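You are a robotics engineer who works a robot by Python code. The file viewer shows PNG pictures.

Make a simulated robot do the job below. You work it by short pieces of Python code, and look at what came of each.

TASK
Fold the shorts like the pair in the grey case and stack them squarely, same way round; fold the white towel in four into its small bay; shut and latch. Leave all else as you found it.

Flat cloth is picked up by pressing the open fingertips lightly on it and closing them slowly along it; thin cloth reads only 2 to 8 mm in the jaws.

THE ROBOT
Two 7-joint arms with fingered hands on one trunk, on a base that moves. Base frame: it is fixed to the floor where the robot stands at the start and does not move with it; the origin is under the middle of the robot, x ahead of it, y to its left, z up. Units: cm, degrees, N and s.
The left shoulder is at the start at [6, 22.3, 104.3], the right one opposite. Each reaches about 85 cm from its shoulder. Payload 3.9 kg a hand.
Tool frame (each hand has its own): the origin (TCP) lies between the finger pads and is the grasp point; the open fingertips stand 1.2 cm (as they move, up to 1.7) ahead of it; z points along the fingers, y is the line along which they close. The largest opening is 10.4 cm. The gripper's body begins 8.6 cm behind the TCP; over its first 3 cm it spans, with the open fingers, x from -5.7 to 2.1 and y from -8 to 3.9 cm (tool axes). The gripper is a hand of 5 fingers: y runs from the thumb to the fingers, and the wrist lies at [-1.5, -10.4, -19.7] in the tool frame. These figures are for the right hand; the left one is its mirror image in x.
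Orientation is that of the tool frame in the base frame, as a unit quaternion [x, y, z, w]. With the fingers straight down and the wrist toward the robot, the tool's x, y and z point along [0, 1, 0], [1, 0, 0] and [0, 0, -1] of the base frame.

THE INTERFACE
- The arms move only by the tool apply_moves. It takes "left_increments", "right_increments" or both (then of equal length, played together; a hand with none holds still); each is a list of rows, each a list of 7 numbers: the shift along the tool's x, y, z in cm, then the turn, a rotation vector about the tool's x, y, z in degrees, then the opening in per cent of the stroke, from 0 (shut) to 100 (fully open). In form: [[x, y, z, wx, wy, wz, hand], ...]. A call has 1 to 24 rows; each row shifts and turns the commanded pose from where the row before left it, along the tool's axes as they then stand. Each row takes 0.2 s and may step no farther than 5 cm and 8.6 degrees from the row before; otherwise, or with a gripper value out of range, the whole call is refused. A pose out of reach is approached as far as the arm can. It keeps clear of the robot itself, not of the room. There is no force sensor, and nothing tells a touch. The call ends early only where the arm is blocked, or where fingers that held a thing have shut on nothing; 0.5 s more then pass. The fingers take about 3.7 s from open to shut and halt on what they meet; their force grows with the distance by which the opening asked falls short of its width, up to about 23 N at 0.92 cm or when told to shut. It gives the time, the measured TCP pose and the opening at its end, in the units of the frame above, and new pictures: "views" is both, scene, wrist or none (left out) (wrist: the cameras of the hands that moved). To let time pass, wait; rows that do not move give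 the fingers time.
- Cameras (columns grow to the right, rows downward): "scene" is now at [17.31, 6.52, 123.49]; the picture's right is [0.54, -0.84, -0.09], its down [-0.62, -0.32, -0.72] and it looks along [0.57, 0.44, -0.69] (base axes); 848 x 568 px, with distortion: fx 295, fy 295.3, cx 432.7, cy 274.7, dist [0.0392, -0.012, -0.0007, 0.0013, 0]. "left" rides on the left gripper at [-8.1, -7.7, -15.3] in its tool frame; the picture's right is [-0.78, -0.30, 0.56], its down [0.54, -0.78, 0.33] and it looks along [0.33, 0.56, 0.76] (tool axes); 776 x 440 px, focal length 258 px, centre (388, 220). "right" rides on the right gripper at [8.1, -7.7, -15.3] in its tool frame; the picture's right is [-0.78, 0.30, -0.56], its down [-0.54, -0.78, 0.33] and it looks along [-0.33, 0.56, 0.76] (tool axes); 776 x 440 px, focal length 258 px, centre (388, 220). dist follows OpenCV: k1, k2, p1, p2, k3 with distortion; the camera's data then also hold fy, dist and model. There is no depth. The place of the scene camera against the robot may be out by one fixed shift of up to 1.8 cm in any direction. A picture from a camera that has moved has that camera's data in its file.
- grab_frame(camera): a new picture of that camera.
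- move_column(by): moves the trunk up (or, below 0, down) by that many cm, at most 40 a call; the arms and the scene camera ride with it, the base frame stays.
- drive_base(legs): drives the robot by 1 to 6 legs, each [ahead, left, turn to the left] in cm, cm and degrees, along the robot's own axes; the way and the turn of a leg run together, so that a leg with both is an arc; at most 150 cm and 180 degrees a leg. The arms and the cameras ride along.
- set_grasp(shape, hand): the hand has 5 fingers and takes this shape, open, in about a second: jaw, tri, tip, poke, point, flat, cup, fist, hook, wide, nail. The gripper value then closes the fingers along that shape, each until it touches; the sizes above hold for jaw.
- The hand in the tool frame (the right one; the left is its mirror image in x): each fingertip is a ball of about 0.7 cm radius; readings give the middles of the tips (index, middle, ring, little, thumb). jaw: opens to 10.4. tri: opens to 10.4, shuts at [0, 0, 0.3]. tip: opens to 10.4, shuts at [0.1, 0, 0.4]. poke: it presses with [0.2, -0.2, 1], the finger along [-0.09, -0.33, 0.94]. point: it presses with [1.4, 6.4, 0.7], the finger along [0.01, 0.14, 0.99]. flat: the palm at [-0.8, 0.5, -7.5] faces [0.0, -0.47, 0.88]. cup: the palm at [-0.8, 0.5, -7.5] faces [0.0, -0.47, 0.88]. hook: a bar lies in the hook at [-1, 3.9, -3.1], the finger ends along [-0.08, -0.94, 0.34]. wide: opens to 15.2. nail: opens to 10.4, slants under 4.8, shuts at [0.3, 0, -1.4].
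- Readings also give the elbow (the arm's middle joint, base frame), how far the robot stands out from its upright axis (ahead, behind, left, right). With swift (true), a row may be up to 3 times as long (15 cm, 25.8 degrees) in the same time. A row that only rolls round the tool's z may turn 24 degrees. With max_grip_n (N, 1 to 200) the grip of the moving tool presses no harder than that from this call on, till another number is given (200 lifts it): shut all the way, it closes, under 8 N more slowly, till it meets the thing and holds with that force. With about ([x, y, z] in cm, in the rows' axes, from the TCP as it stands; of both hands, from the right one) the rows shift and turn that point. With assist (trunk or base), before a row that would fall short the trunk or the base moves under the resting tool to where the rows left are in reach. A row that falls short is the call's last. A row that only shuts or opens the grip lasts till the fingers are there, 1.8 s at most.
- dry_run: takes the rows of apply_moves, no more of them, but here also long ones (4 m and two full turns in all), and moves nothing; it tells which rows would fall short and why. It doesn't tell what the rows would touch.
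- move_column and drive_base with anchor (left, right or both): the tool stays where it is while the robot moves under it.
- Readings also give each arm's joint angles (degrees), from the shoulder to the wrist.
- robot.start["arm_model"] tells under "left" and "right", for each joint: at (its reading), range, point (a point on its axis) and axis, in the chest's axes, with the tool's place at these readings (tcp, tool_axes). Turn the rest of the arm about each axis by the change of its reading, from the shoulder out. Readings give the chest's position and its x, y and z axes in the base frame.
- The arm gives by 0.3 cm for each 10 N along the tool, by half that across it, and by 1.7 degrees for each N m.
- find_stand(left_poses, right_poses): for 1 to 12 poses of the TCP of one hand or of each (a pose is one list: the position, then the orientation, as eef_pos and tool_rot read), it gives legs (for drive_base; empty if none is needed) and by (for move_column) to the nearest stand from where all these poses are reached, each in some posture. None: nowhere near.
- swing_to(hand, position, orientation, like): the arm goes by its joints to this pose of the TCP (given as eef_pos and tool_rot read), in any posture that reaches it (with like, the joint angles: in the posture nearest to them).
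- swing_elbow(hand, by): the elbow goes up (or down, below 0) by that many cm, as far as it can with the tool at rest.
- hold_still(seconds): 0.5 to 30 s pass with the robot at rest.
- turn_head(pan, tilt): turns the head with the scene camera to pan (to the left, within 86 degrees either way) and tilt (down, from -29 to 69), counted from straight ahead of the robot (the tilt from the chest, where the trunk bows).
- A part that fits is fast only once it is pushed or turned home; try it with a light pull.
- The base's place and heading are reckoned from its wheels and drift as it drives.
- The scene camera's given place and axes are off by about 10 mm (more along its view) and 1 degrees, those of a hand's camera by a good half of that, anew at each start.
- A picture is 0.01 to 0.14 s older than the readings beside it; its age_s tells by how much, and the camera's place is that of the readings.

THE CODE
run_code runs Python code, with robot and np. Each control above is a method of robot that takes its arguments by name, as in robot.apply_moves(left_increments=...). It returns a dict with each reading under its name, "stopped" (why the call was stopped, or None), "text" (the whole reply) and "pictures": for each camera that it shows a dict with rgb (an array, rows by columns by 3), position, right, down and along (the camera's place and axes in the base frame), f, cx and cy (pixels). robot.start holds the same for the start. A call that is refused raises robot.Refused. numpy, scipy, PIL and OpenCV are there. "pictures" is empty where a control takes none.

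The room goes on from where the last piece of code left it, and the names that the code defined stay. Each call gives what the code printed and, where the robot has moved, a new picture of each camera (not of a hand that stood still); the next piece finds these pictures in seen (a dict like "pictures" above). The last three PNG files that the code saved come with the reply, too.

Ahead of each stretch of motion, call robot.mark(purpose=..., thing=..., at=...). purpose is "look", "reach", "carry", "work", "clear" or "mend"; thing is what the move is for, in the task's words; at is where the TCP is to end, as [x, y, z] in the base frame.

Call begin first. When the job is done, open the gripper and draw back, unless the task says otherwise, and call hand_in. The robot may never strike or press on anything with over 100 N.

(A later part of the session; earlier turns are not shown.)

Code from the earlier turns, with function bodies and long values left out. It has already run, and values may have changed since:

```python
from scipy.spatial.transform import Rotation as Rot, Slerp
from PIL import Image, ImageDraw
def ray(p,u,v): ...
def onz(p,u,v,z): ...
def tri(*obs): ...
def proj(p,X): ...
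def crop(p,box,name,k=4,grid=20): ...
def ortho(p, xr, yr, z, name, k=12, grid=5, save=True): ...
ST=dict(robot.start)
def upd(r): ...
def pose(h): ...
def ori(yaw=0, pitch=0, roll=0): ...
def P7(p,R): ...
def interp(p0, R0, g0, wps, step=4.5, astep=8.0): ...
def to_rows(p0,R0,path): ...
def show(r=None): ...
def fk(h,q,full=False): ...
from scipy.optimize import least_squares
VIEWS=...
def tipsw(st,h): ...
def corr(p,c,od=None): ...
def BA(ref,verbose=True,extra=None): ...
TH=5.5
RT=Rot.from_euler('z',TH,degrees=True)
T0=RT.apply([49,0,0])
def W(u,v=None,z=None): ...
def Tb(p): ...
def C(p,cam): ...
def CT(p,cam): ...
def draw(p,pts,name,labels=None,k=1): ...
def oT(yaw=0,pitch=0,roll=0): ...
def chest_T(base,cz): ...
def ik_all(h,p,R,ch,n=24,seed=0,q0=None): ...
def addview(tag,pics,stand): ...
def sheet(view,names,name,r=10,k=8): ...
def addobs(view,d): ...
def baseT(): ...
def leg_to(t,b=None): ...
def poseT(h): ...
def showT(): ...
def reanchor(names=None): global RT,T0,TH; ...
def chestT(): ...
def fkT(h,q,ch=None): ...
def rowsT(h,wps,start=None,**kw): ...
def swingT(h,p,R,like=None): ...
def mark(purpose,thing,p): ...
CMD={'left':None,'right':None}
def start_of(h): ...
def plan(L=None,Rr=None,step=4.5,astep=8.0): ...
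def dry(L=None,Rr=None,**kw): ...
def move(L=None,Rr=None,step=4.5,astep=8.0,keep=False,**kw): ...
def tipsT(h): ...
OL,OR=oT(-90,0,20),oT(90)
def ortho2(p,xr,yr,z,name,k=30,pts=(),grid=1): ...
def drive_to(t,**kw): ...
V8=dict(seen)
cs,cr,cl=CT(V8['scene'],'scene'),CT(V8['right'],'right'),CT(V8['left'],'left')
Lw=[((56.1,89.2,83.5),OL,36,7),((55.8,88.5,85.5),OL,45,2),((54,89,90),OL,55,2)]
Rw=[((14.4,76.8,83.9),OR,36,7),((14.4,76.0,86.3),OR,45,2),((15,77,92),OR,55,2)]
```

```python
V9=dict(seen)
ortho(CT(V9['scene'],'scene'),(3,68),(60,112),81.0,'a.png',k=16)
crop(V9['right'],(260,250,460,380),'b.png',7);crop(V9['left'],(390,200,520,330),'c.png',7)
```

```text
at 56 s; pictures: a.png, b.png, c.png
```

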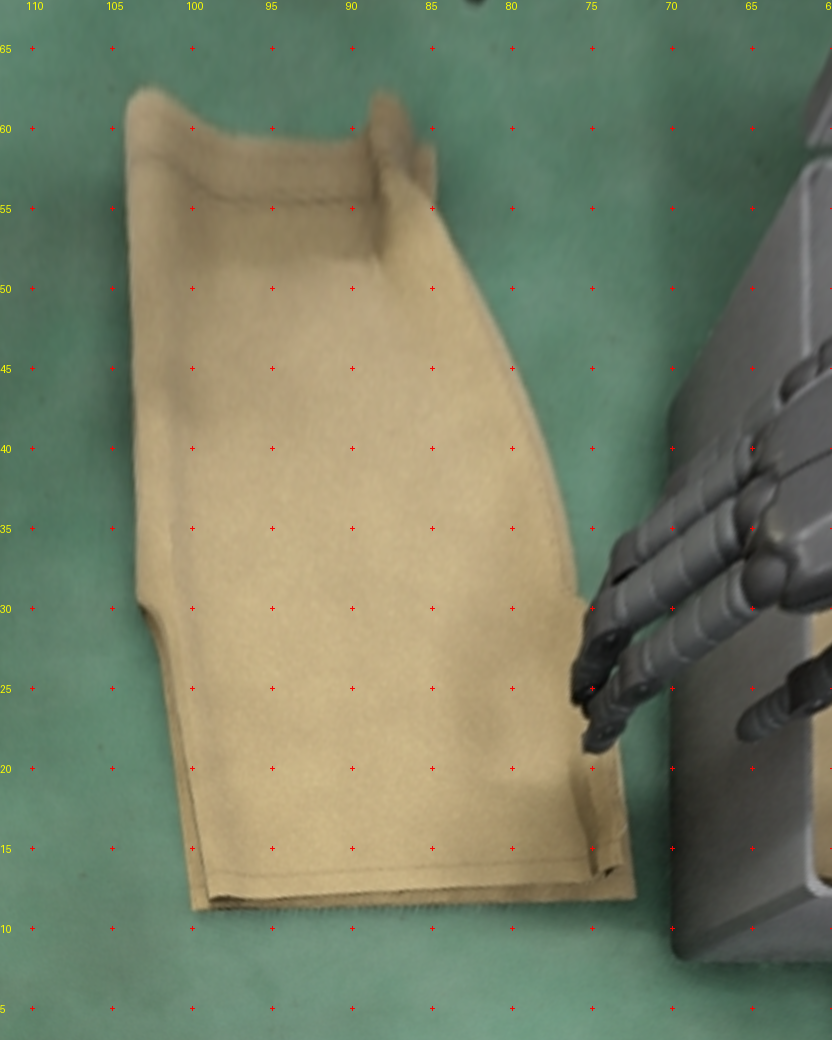

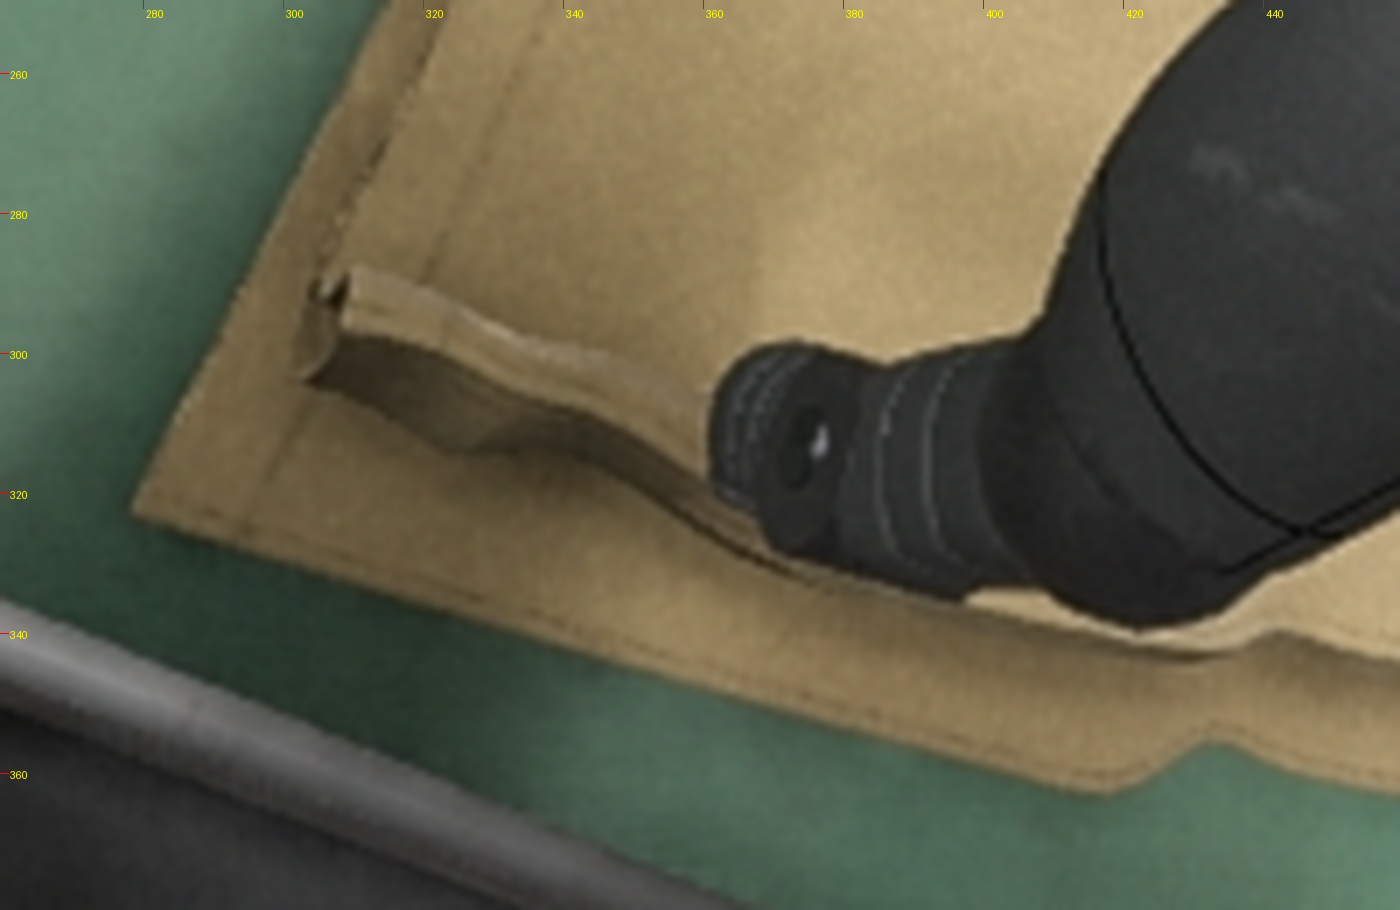

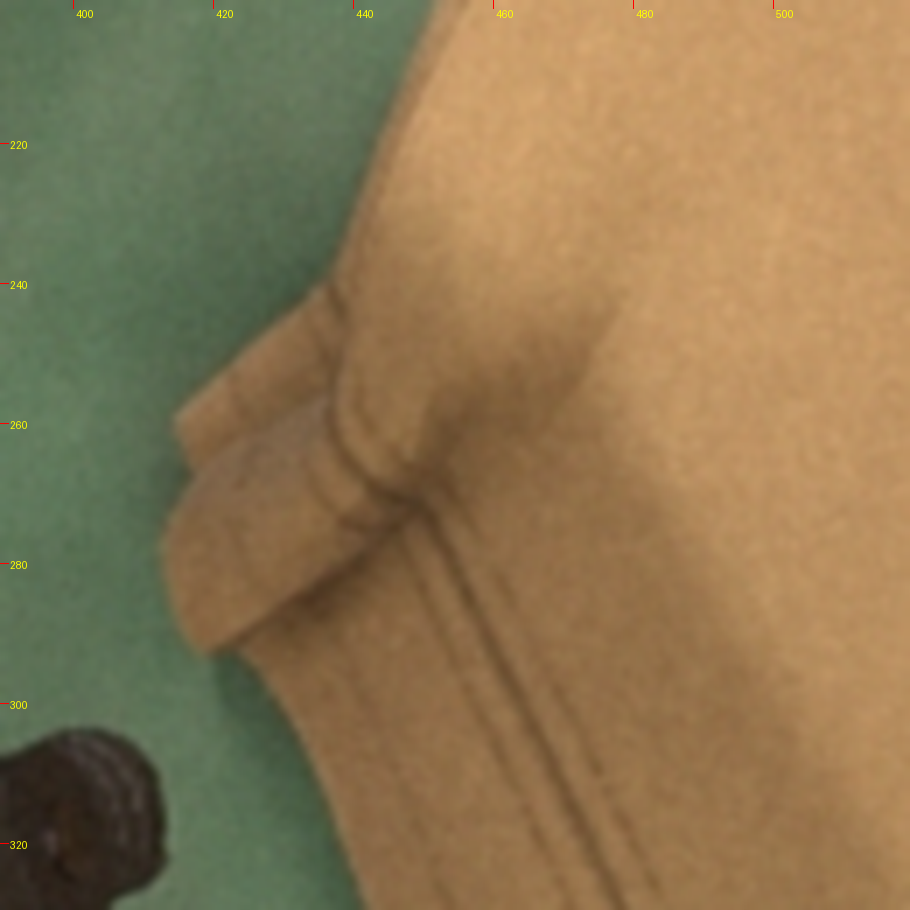

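```python
for y in(5,10,15,20):
    print(y,end=' ');dry([((31.4,99,88),oT(-y),68),((31.4,99,82),oT(-y),68),((31.4,99,100),oT(-y),0)],[((31.4,79,88),oT(y),68),((31.4,79,82),oT(y),68),((31.4,79,100),oT(y),0)],step=8,astep=12)
for cz in(105,114,123):
  for nm,b,u,vl,z,pt in[('lift',(-20.8,101.8,-19.35),31.4,99,118,0),('touch',(-20.8,64.3,-19.35),39,61.5,107,0),('end',(-20.8,64.3,-19.35),17,61.5,87,15)]:
    ch=chest_T(b,cz)
    for h,t in(('left',((u,vl,z),oT(-15,pt))),('right',((u,vl-20,z),oT(15,pt)))):
        s=ik_all(h,*t,ch,n=5,q0=[90,40,-70,100,70,-70,30]);s=sorted(s,key=lambda a:abs(a[0][5]));print(cz,nm,h,len(s),[(np.round(q).astype(int).tolist(),np.round(P[3]).astype(int).tolist()) for q,P in s[:1]])
```

```text
5 12 rows: every row is in reach
10 11 rows: every row is in reach
15 11 rows: every row is in reach
20 11 rows: every row is in reach
105 lift left 5 [([145, 34, -91, 89, 95, -96, 59], [17, 130, 125])]
105 lift right 5 [([135, 19, -84, 64, 103, -84, 17], [-1, 62, 122])]
105 touch left 5 [([134, 38, -97, 92, 85, -83, 58], [20, 93, 119])]
105 touch right 5 [([123, 15, -87, 60, 96, -72, 14], [3, 25, 117])]
105 end left 0 []
105 end right 5 [([112, 56, -105, 139, 42, -53, 69], [-12, 10, 108])]
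114 lift left 5 [([133, 38, -96, 99, 89, -87, 65], [16, 132, 130])]
114 lift right 5 [([122, 24, -88, 75, 98, -74, 20], [-2, 60, 127])]
114 touch left 5 [([121, 39, -102, 96, 78, -74, 63], [19, 94, 125])]
114 touch right 5 [([110, 16, -91, 63, 92, -63, 15], [2, 25, 122])]
114 end left 0 []
114 end right 5 [([95, 52, -113, 131, 21, -46, 76], [-12, 12, 113])]
123 lift left 5 [([121, 39, -102, 105, 80, -78, 71], [16, 133, 136])]
123 lift right 5 [([109, 25, -93, 79, 92, -64, 22], [-4, 59, 133])]
123 touch left 5 [([108, 37, -108, 94, 69, -64, 68], [19, 94, 131])]
123 touch right 5 [([97, 15, -95, 60, 89, -54, 13], [1, 26, 126])]
123 end left 5 [([97, 11, -145, 129, 20, -88, 149], [20, 79, 125])]
123 end right 5 [([80, 46, -118, 117, 3, -39, 87], [-12, 14, 118])]
at 56 s; pictures: scene
```

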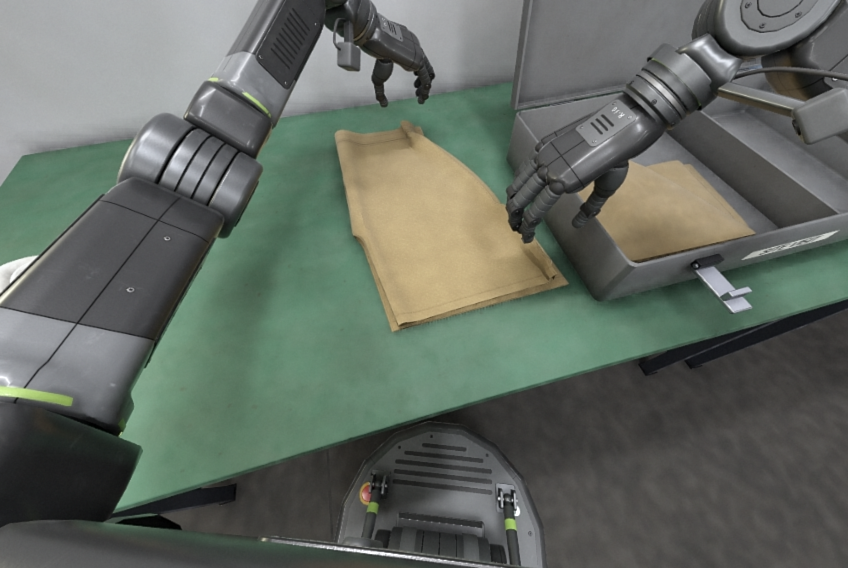

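```python
mark('reach','the shorts (cross fold line)',(31.4,99,82))
r=drive_to((-27,89,0))
```

```text
left [ 47.95 101.78  89.98] y [ 0.33 -0.94 -0.  ] z [ 0.33  0.12 -0.94] w 5.54 q [ 90  12 -42  42  66 -73 -59] el [ 11.07 117.07 100.1 ]
right [15.05 77.69 91.94] y [-0.33  0.94  0.  ] z [-0.  0. -1.] w 5.54 q [ 95  46 -70 105 119 -82 -48] el [  2.99  44.62 103.  ]
base [-27.31  89.35  -0.05] chest z 105.08 t 58.3
at 58 s; pictures: scene, right, left
```

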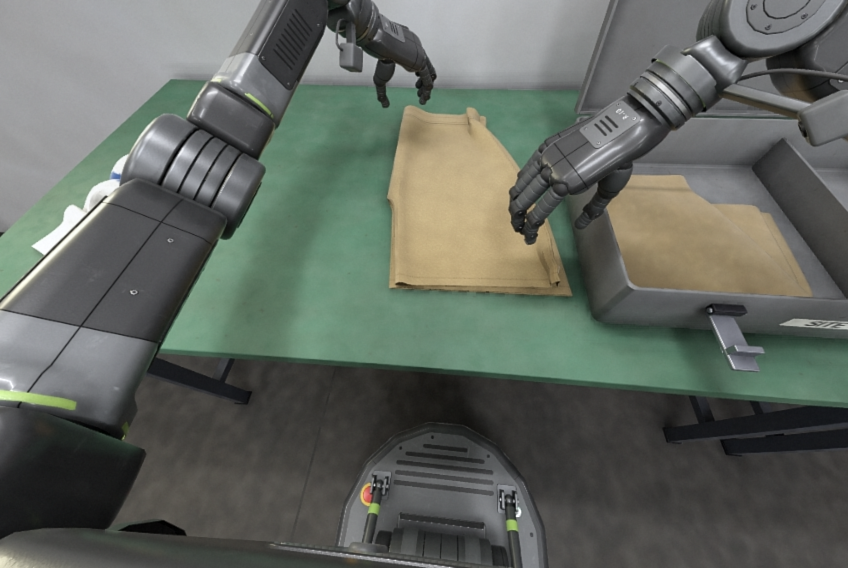

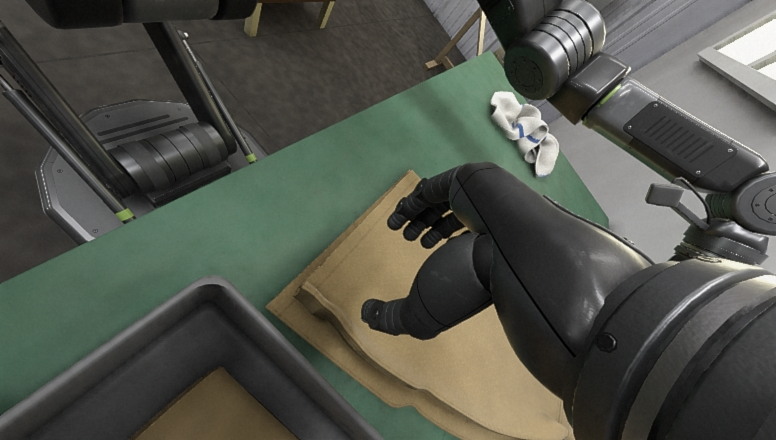

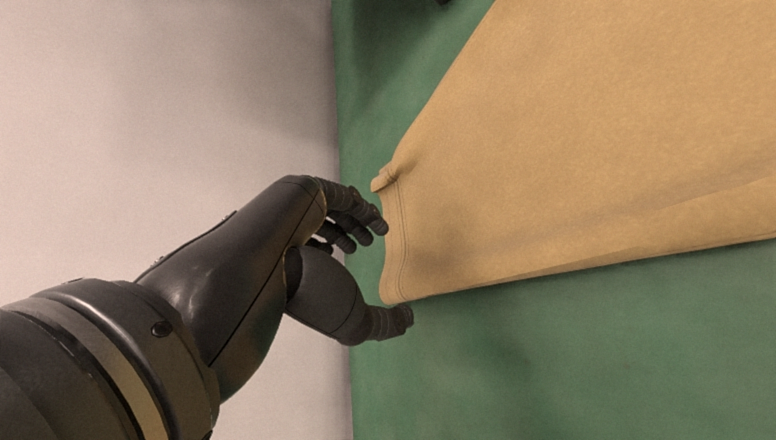

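```python
V10=dict(seen)
addobs('6S',dict(cBL=(-3.7,-.7),div=(-3,-1),hl1=(-4.2,-.7),llL=(-5,-1.2),llR=(-6,-1.7),rWR=(-2.5,.2),rL1=(-2.2,0),rL2=(-4.7,0)))
for k in('6R','6L'): VIEWS.pop(k)
CAL,PT=BA(3,verbose=False,extra=lambda X:[(X[n][2]-80.0)/.07 for n in('tFR','tFL','tBL')])
print(CAL);reanchor()
STATIC=['tFR','tFL','tBL','lrL','lrR','llL','llR','rWL','rWR','rL1','rL2','div','hl1','hl2','hr1','hr2','cBL','cBLf','lidR','tabR1','tabR2']
PTT={n:Tb(PT[n]) for n in STATIC}
for n in PTT: print(n,PTT[n],end='; ')
def sheetT(p,cam,name,r=14,k=6,names=None):
    q=CT(p,cam);tiles=[]
    for n in names or PTT:
        if (PTT[n]-q['position'])@q['along']<.3*np.linalg.norm(PTT[n]-q['position']): continue
        u,v=proj(q,PTT[n])[0]
        if not(3<u<p['rgb'].shape[1]-3 and 3<v<p['rgb'].shape[0]-3): continue
        a,b=int(round(u)),int(round(v));im=Image.fromarray(p['rgb']).crop((a-r,b-r,a+r+1,b+r+1)).resize(((2*r+1)*k,)*2,Image.BICUBIC);d=ImageDraw.Draw(im)
        x,y=(u-a+r+.5)*k,(v-b+r+.5)*k;d.line([x-4,y,x+4,y],fill=(255,0,0));d.line([x,y-4,x,y+4],fill=(255,0,0));d.text((2,2),n,fill=(0,255,255));tiles.append(im)
    w=(2*r+1)*k;nc=8;sh=Image.new('RGB',(nc*(w+4),((len(tiles)-1)//nc+1)*(w+4)))
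    for i,t in enumerate(tiles): sh.paste(t,((i%nc)*(w+4),(i//nc)*(w+4)))
    sh.save(name)
def locate(p,cam,d):
    global TH,RT,T0
    q=CT(p,cam);obs={n:proj(q,PTT[n])[0]+o for n,o in d.items()};qc=C(p,cam);c=np.mean([PTT[n] for n in d],0)*[1,1,0];w0=W(c)
    def f(x):
        R=Rot.from_euler('z',TH+x[2],degrees=True)
        return np.r_[np.concatenate([proj(qc,R.apply(PTT[n]-c)+w0+[x[0],x[1],0])[0]-uv for n,uv in obs.items()]),x[2]/.5]
    s=least_squares(f,np.zeros(3));x=s.x;TH+=x[2];RT=Rot.from_euler('z',TH,degrees=True);T0=w0+[x[0],x[1],0]-RT.apply(c);CMD['left']=CMD['right']=None
    print('shift',x,'rms',np.sqrt(np.mean(s.fun**2)))
sheetT(V10['scene'],'scene','a.png')
```

```text
{'scene': array([-0.51,  1.72, -0.58,  0.55, -0.21, -0.21]), 'right': array([ 0.11,  0.3 , -0.34,  0.28, -0.4 , -0.1 ]), 'left': array([ 0.4 , -0.35, -0.83, -0.04, -0.53,  0.3 ])}
frame 6.07051048130365 [50.    4.61  0.  ]
tFR [-0.07  4.96 79.98]; tFL [ -0.38 170.35  79.99]; tBL [ 73.09 170.71  80.  ]; lrL [ 0.65 24.66 86.77]; lrR [ 0.66 22.06 86.76]; llL [ 0.56 58.45 86.58]; llR [ 0.61 55.85 86.68]; rWL [39.36 66.08 81.82]; rWR [39.29 47.18 81.5 ]; rL1 [32.13 37.37 81.14]; rL2 [30.75 35.56 80.86]; div [43.41 32.6  86.81]; hl1 [ 7.1  59.17 87.76]; hl2 [ 7.03 55.29 87.89]; hr1 [ 7.09 25.26 87.89]; hr2 [ 7.12 21.53 87.92]; cBL [43.21 69.01 90.02]; cBLf [42.58 68.34 81.12]; lidR [ 49.86  11.93 125.67]; tabR1 [ 50.4   25.59 126.86]; tabR2 [ 50.52  22.24 126.9 ];
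at 58 s; pictures: a.png
```

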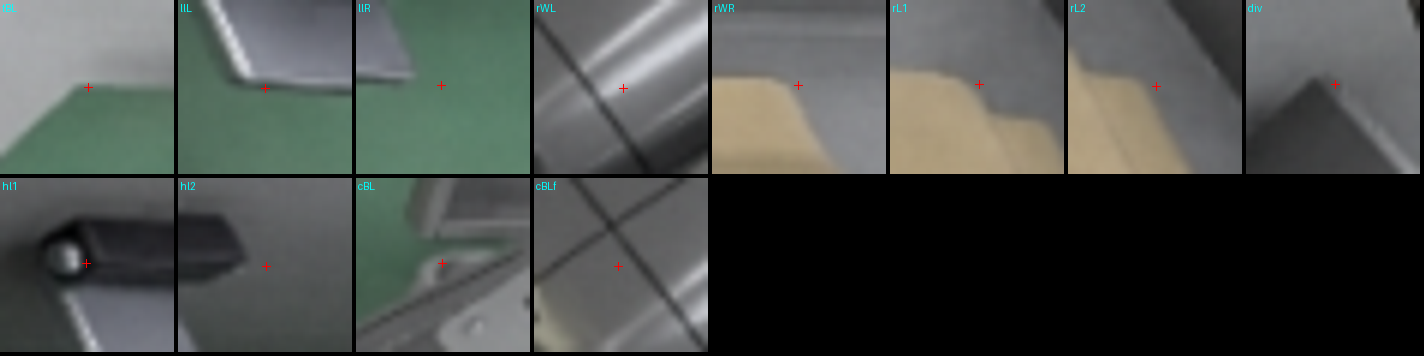

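```python
locate(V10['scene'],'scene',dict(tBL=(-1.8,-.5),llL=(-3.2,-1.5),llR=(-4.2,-1.7),rWR=(-1.8,-1),rL1=(-2,-1.3),rL2=(-2,-1.3),div=(-2.7,-1.2),hl1=(-2.7,-1),cBL=(-2.5,-1)))
ortho(CT(V10['scene'],'scene'),(3,68),(60,112),81.0,'a.png',k=16)
ortho2(CT(V10['right'],'right'),(8,45),(66,92),81.0,'b.png',k=24);showT()
```

```text
shift [0.12 0.32 0.09] rms 0.4128937434968531
left [ 48.01 101.32  89.98] y [ 0.33 -0.94 -0.  ] z [ 0.33  0.11 -0.94] w 5.54 q [ 90  12 -42  42  66 -73 -59] el [ 11.16 116.69 100.1 ]
right [15.06 77.3  91.94] y [-0.33  0.94  0.  ] z [-0.  0. -1.] w 5.54 q [ 95  46 -70 105 119 -82 -48] el [  2.93  44.25 103.  ]
base [-27.28  89.04  -0.16] chest z 105.08 t 58.3
at 58 s; pictures: a.png, b.png
```

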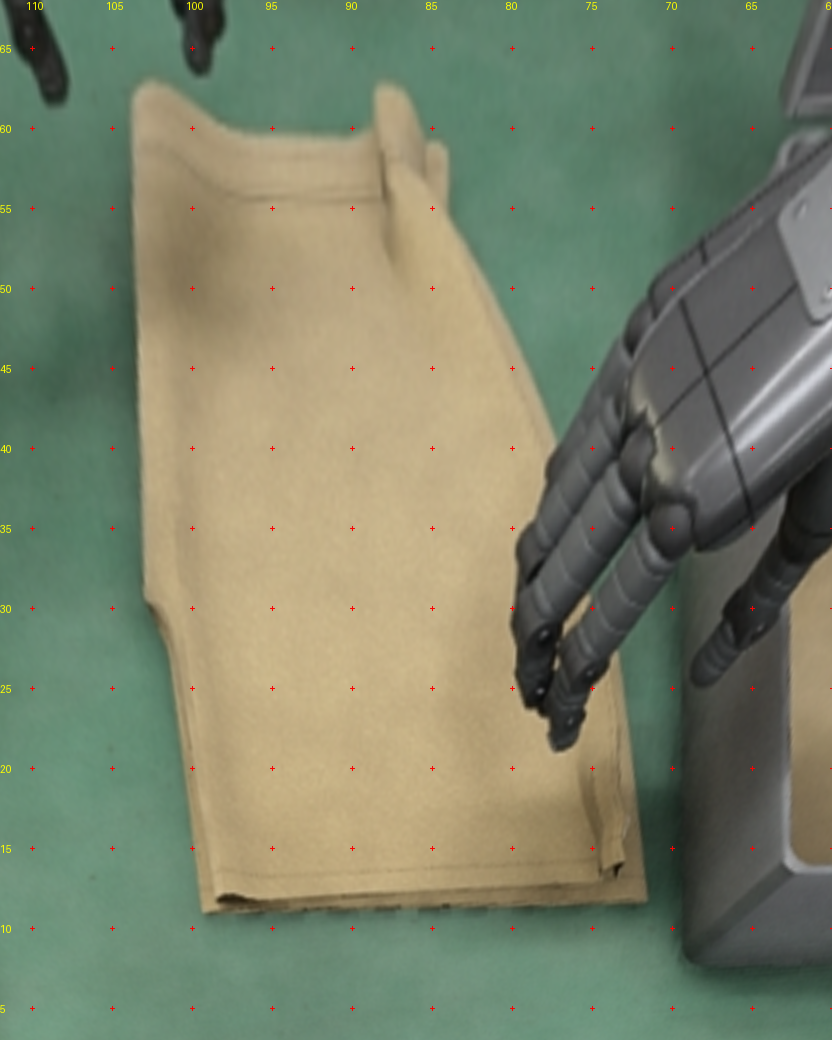

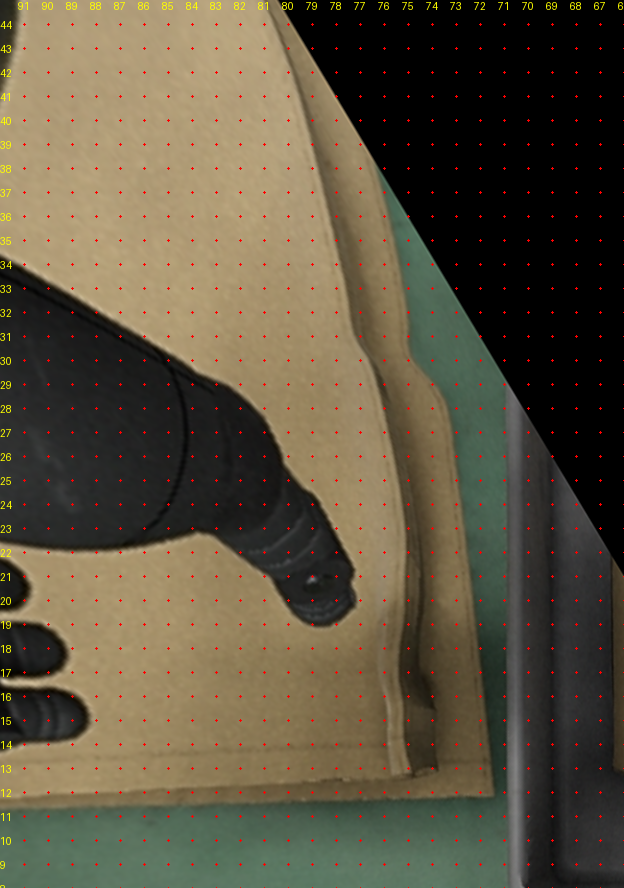

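```python
OL2,OR2=oT(-16),oT(16)
Lw=[((33,98.8,88),OL2,68),((31.3,98.6,84),OL2,68),((31.3,98.6,81.4),OL2,68,3)]
Rw=[((29.5,79.2,89),OR2,68),((31.6,79,84),OR2,68),((31.6,79,81.4),OR2,68,3)]
dry(Lw,Rw)
r=move(Lw,Rw,keep=True);showT();print(tipsT('left'),tipsT('right'))
```

```text
17 rows: every row is in reach
left at [31.24 98.59 81.56] err [-0.06 -0.01  0.16] 0.4 deg w 6.96 rows 17
right at [31.58 79.02 81.58] err [-0.02  0.02  0.18] 0.4 deg w 7.19 rows 17
left joints allow a turn about the tool's z of: [130.0, -50.0]|right joints allow a turn about the tool's z of: [150.0, -130.0]
left [31.24 98.59 81.56] y [ 0.96 -0.28  0.  ] z [ 0.  0. -1.] w 6.96 q [ 63  25 -44 101  36 -89  32] el [  4.26 123.57  87.3 ]
right [31.58 79.02 81.58] y [0.96 0.28 0.01] z [ 0.01  0.   -1.  ] w 7.19 q [ 94  36 -88 100  56 -65  54] el [  6.22  48.62 101.7 ]
base [-27.29  89.04  -0.16] chest z 105.07 t 62.2
[[ 35.15  96.84  81.12]
 [ 35.59  98.49  81.17]
 [ 36.25 100.02  81.53]
 [ 36.61 101.44  82.8 ]
 [ 27.06  99.78  81.23]] [[35.43 80.72 81.24]
 [35.92 79.05 81.22]
 [36.45 77.48 81.55]
 [36.74 76.18 82.82]
 [27.43 77.76 81.29]]
at 62 s; pictures: scene, right, left
```

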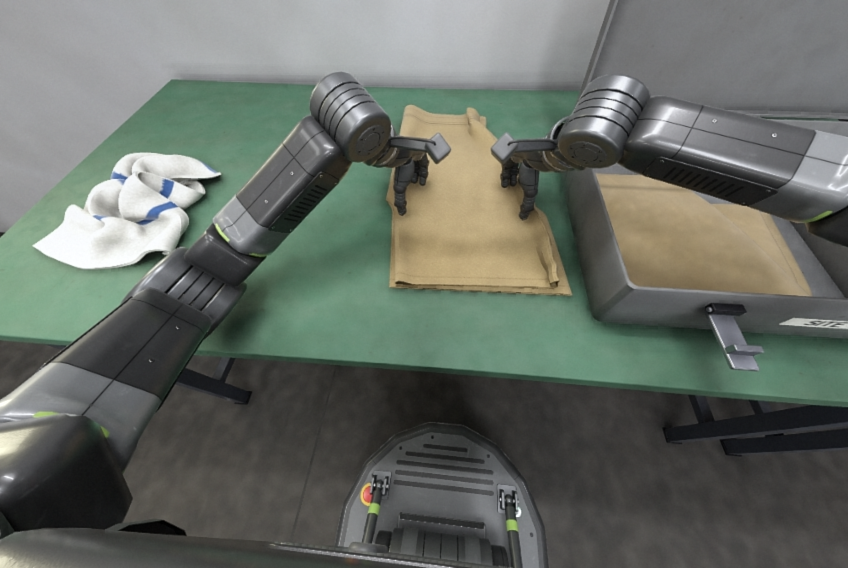

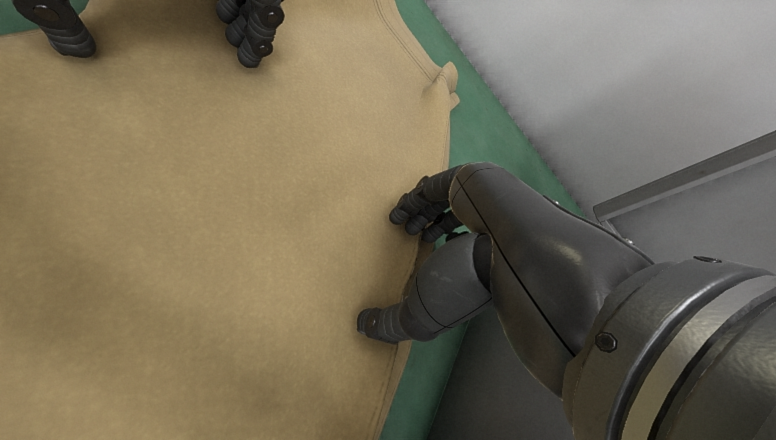

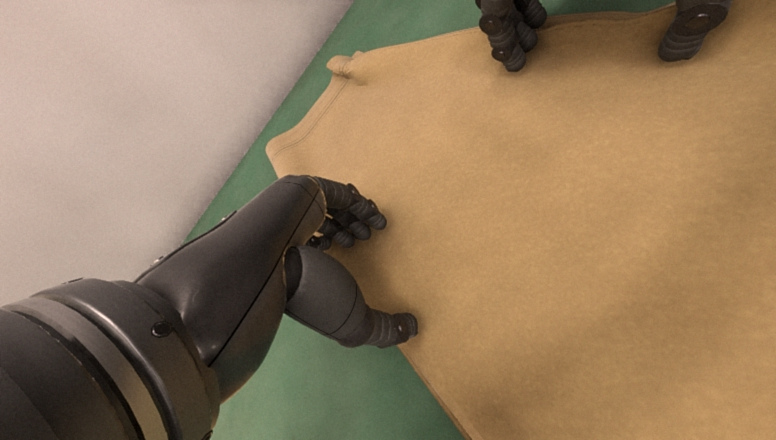

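```python
r=upd(robot.swing_elbow(hand='left',by=13));showT()
```

```text
left [31.26 98.55 81.56] y [ 0.96 -0.28  0.  ] z [ 0.  0. -1.] w 7.1 q [ 91  37 -84 101  54 -68  53] el [  6.26 129.08 100.5 ]
right [31.61 78.99 81.56] y [0.96 0.28 0.01] z [ 0.01  0.   -1.  ] w 7.1 q [ 94  36 -88 100  56 -65  54] el [  6.22  48.62 101.7 ]
base [-27.29  89.04  -0.16] chest z 105.15 t 63.9
at 64 s; pictures: scene
```

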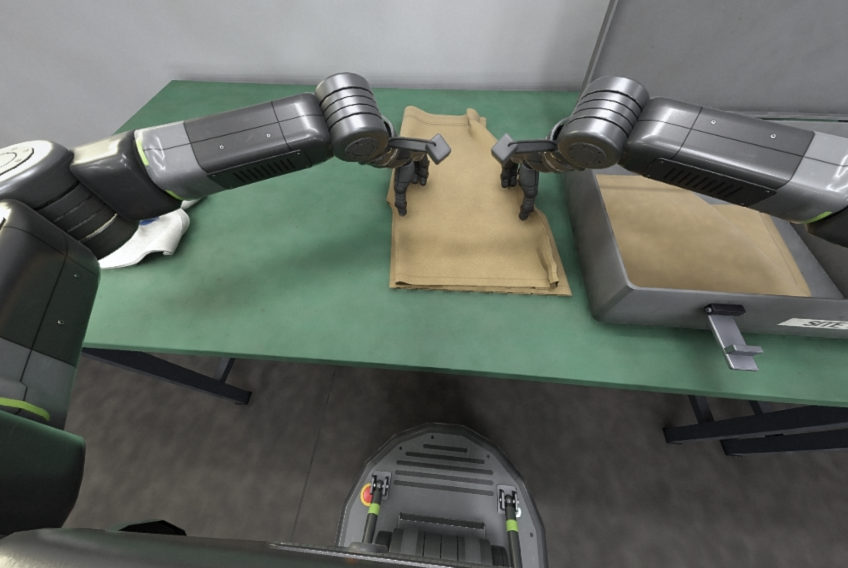

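```python
mark('work','fold the shorts across',(31.3,98.6,81.3))
a,b=(31.3,98.6,81.25),(31.6,79,81.25)
r=move([(a,OL2,68,1),(a,OL2,0,17),(a,OL2,0,3)],[(b,OR2,68,1),(b,OR2,0,17),(b,OR2,0,3)],keep=True)
print(ST['left_fingertips'],ST['right_fingertips'])
```

```text
left at [31.27 98.45 81.58] err [-0.03 -0.15  0.33] 0.5 deg w 1.16 rows 21
right at [31.63 79.07 81.58] err [0.03 0.07 0.33] 0.5 deg w 0.92 rows 21
left joints allow a turn about the tool's z of: [140.0, -150.0]|right joints allow a turn about the tool's z of: [150.0, -130.0]
[[-0.45, 1.49, 0.33], [1.09, 1.36, 0.27], [2.82, 0.97, 0.14], [4.25, 1.04, -1.3], [-0.19, -0.54, 0.05]] [[0.61, 1.19, 0.39], [-1.1, 1.13, 0.27], [-2.66, 0.73, 0.03], [-4.3, 0.93, -1.2], [0.19, -0.53, 0.0]]
at 72 s; pictures: scene, right, left
```

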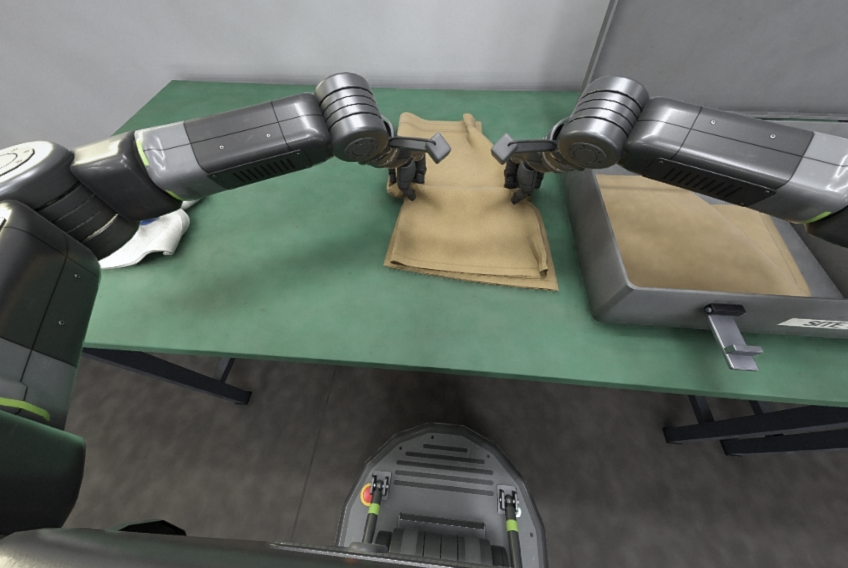

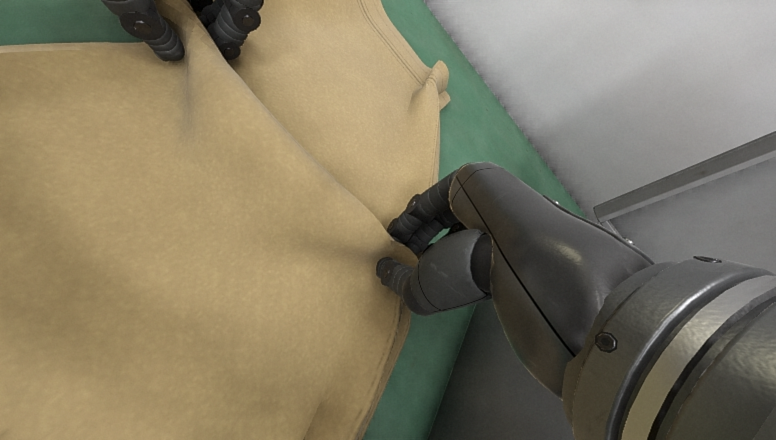

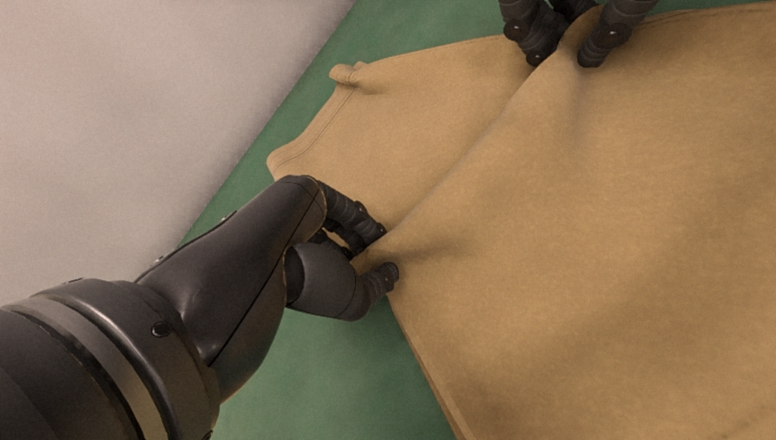

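```python
V11=dict(seen)
ortho(CT(V11['scene'],'scene'),(3,68),(60,112),81.0,'a.png',k=14)
r=move([((31.3,98.6,90.5),OL2,0)],[((31.6,79,90.5),OR2,0)],step=1.5,keep=True)
```

```text
left at [31.21 98.63 90.47] err [-0.09  0.03 -0.03] 0.3 deg w 0.86 rows 7
right at [31.55 79.05 90.48] err [-0.05  0.05 -0.02] 0.2 deg w 0.4 rows 7
left joints allow a turn about the tool's z of: [130.0, -140.0]|right joints allow a turn about the tool's z of: [140.0, -120.0]
at 74 s; pictures: scene, right, left, a.png
```

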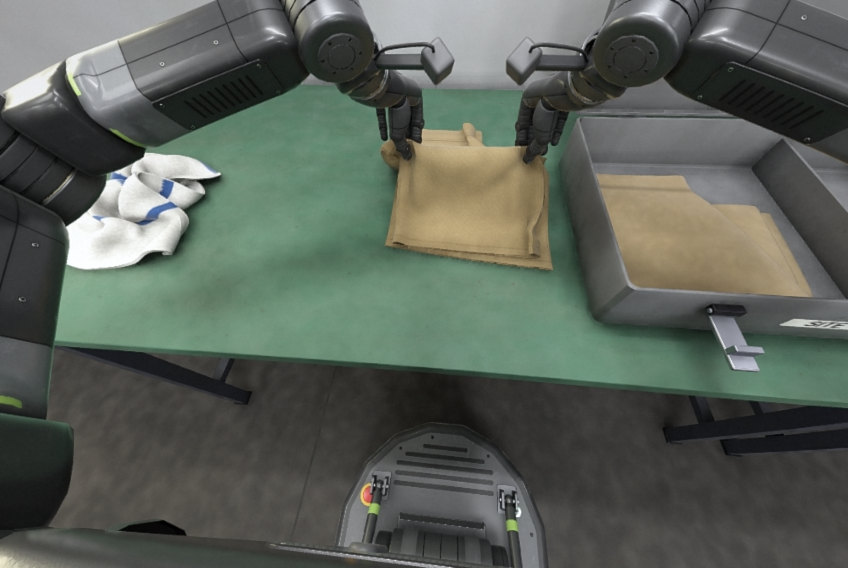

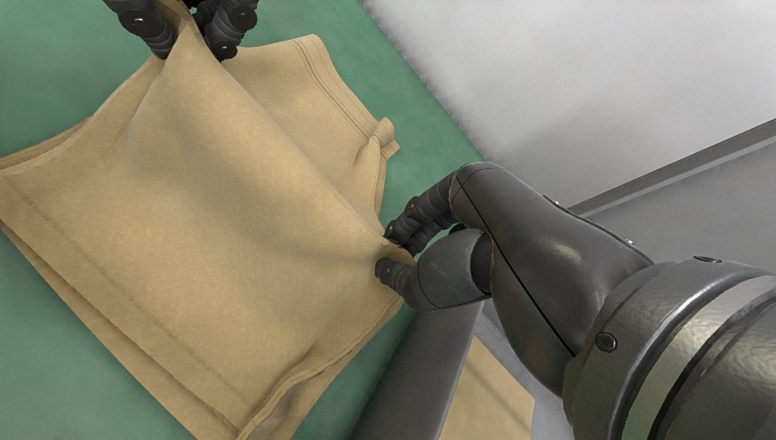

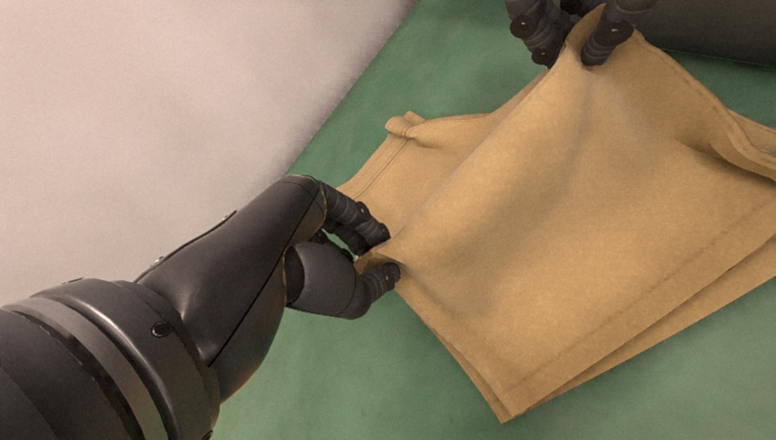

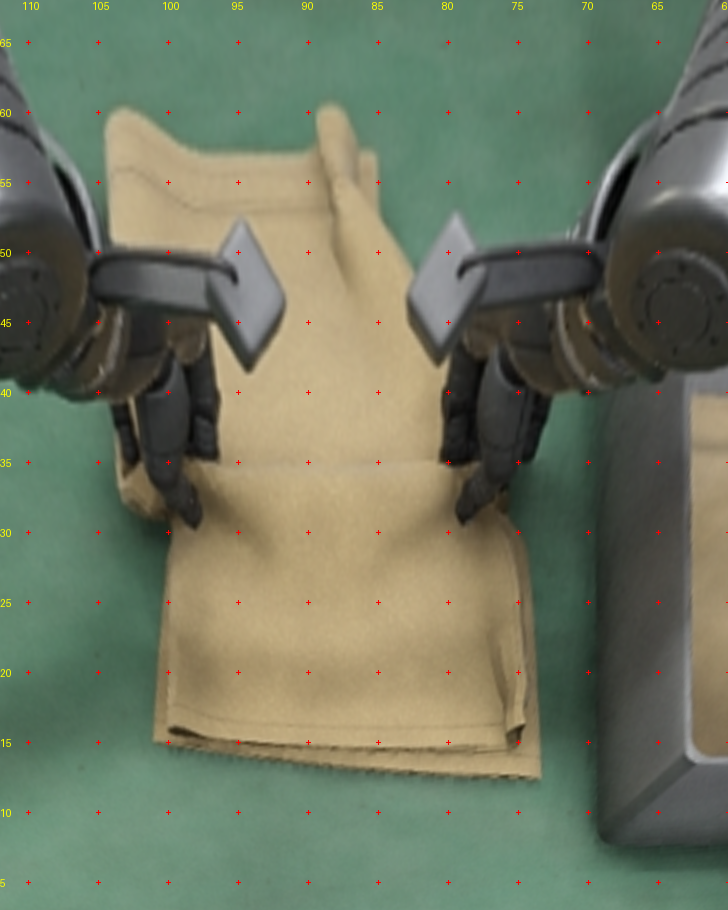

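```python
V12=dict(seen)
crop(V12['scene'],(370,100,590,290),'a.png',6);crop(V12['right'],(220,100,520,440),'b.png',4);crop(V12['left'],(380,0,776,240),'c.png',4)
```

```text
at 74 s; pictures: a.png, b.png, c.png
```

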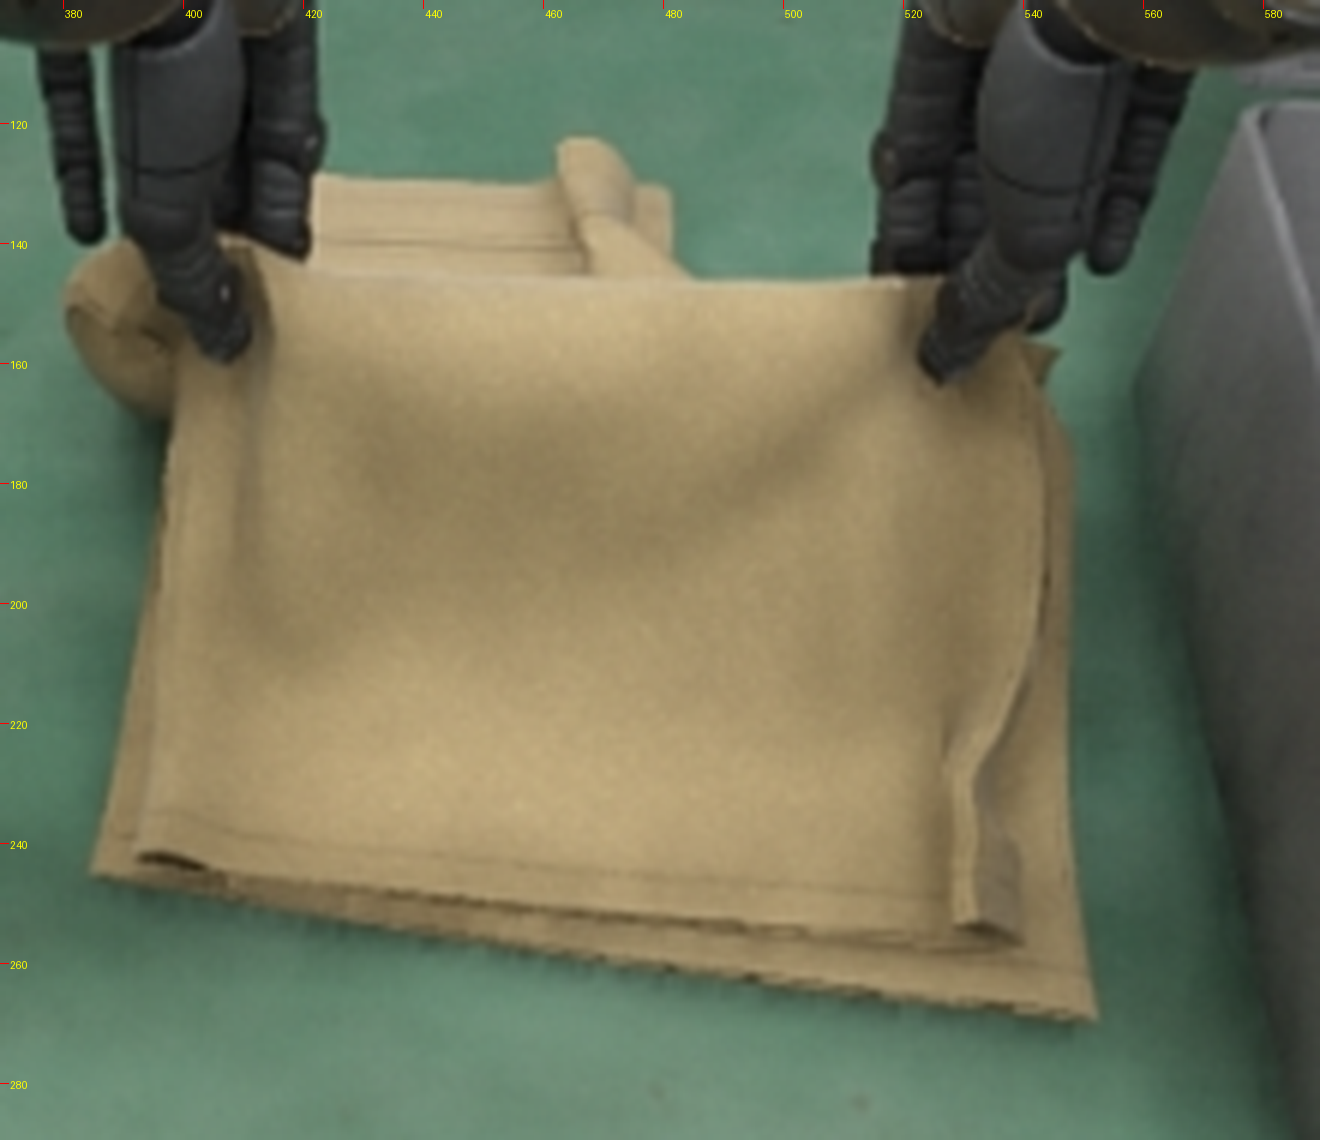

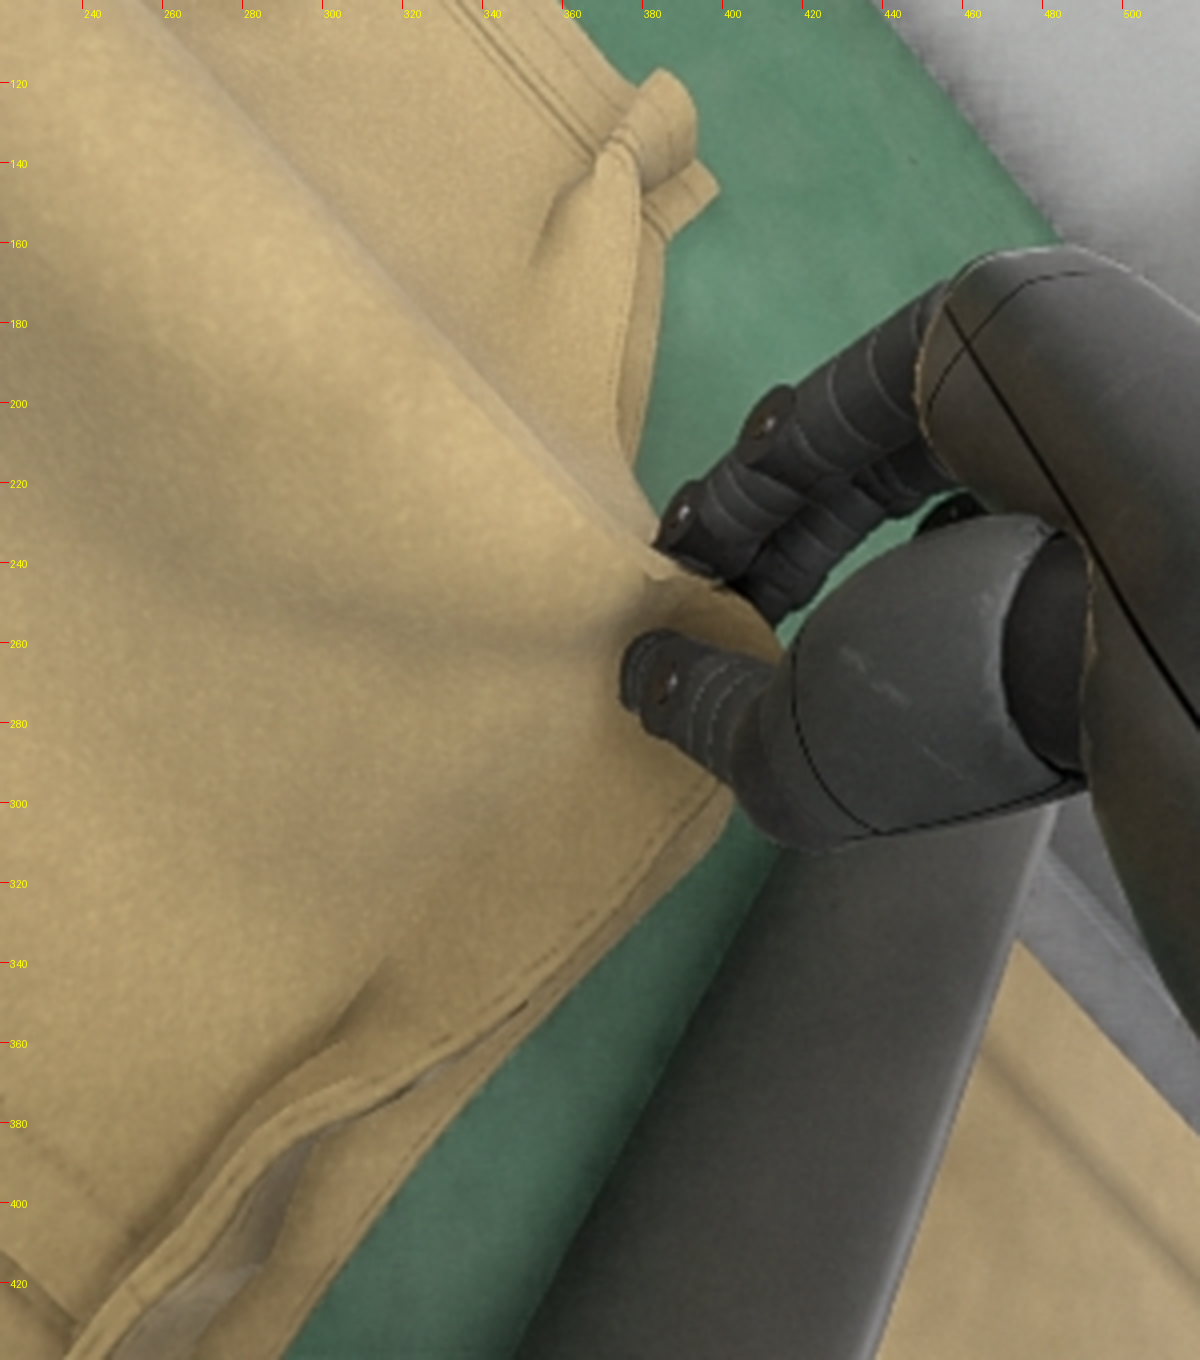

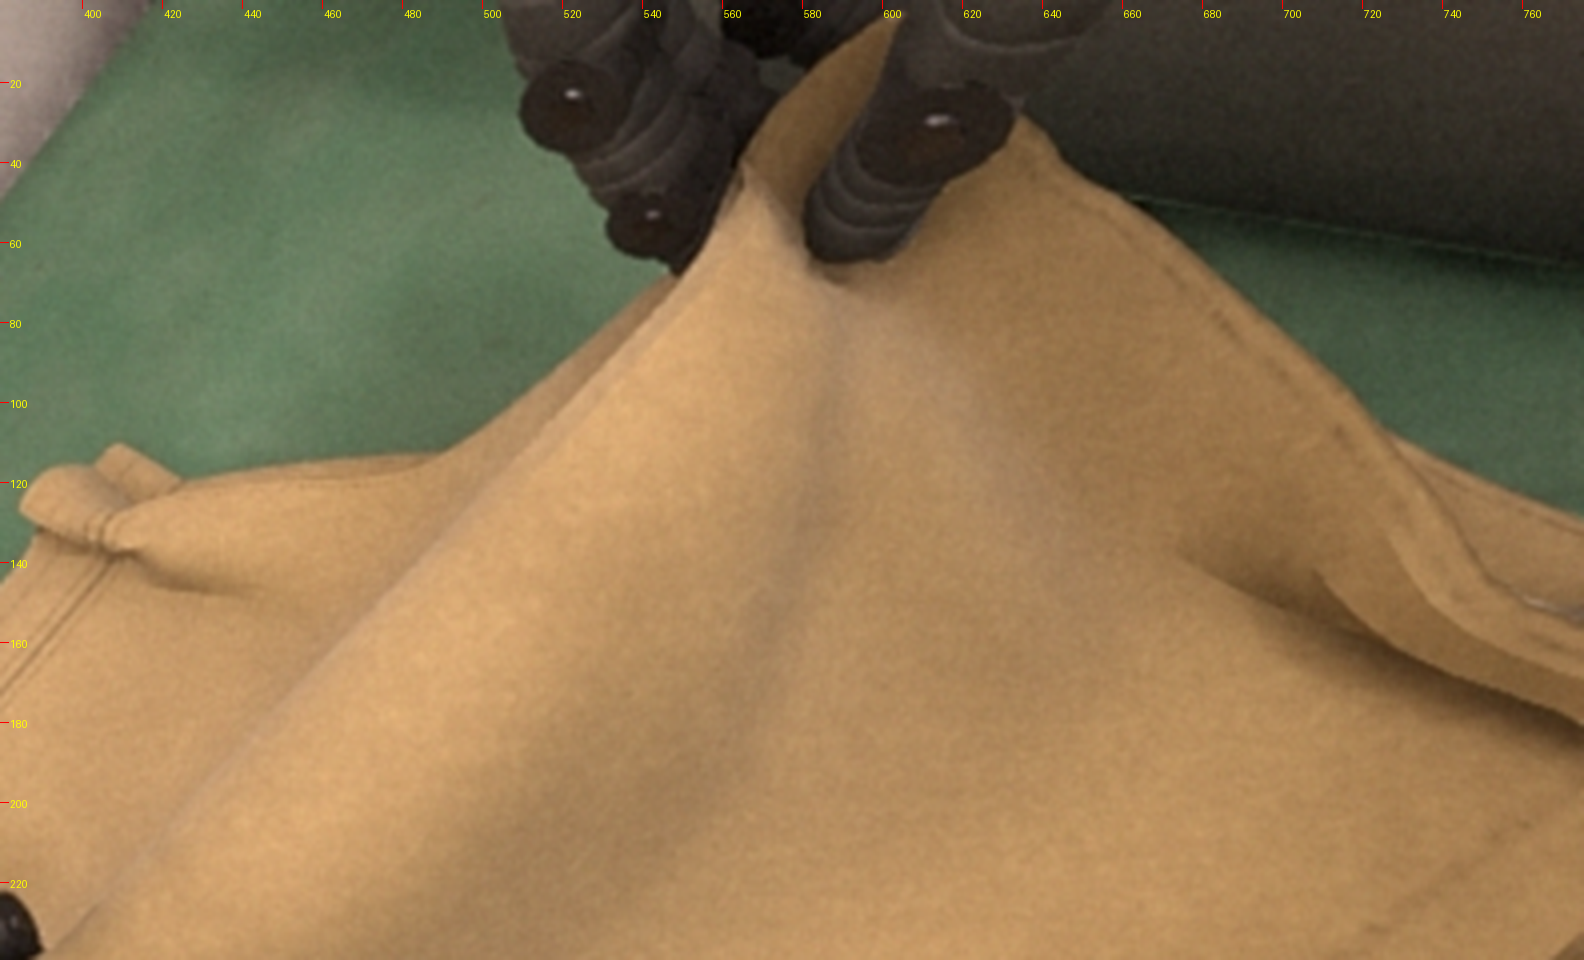

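```python
mark('carry','the folded shorts',(31.3,98.6,118))
r=move([((31.3,98.6,100.5),OL2,0)],[((31.6,79,100.5),OR2,0)],step=2.2,keep=True)
r=upd(robot.move_column(by=18));CMD['left']=CMD['right']=None;showT()
```

```text
left at [ 31.2   98.61 100.43] err [-0.1   0.01 -0.07] 0.3 deg w 0.69 rows 5
right at [ 31.6   79.08 100.45] err [-0.    0.08 -0.05] 0.2 deg w 0.26 rows 5
left joints allow a turn about the tool's z of: [110.0, -120.0]|right joints allow a turn about the tool's z of: [120.0, -110.0]
left [ 31.35  98.63 118.3 ] y [ 0.96 -0.27  0.  ] z [ 0. -0. -1.] w 0.66 q [ 84  23 -52  83  56 -93  31] el [  5.04 122.48 121.6 ]
right [ 31.68  79.11 118.35] y [ 0.96  0.28 -0.  ] z [-0.  0. -1.] w 0.26 q [ 86  22 -54  81  57 -92  30] el [  4.84  55.41 122.1 ]
base [-27.28  89.04  -0.16] chest z 123.56 t 78.6
at 79 s; pictures: scene, right, left
```

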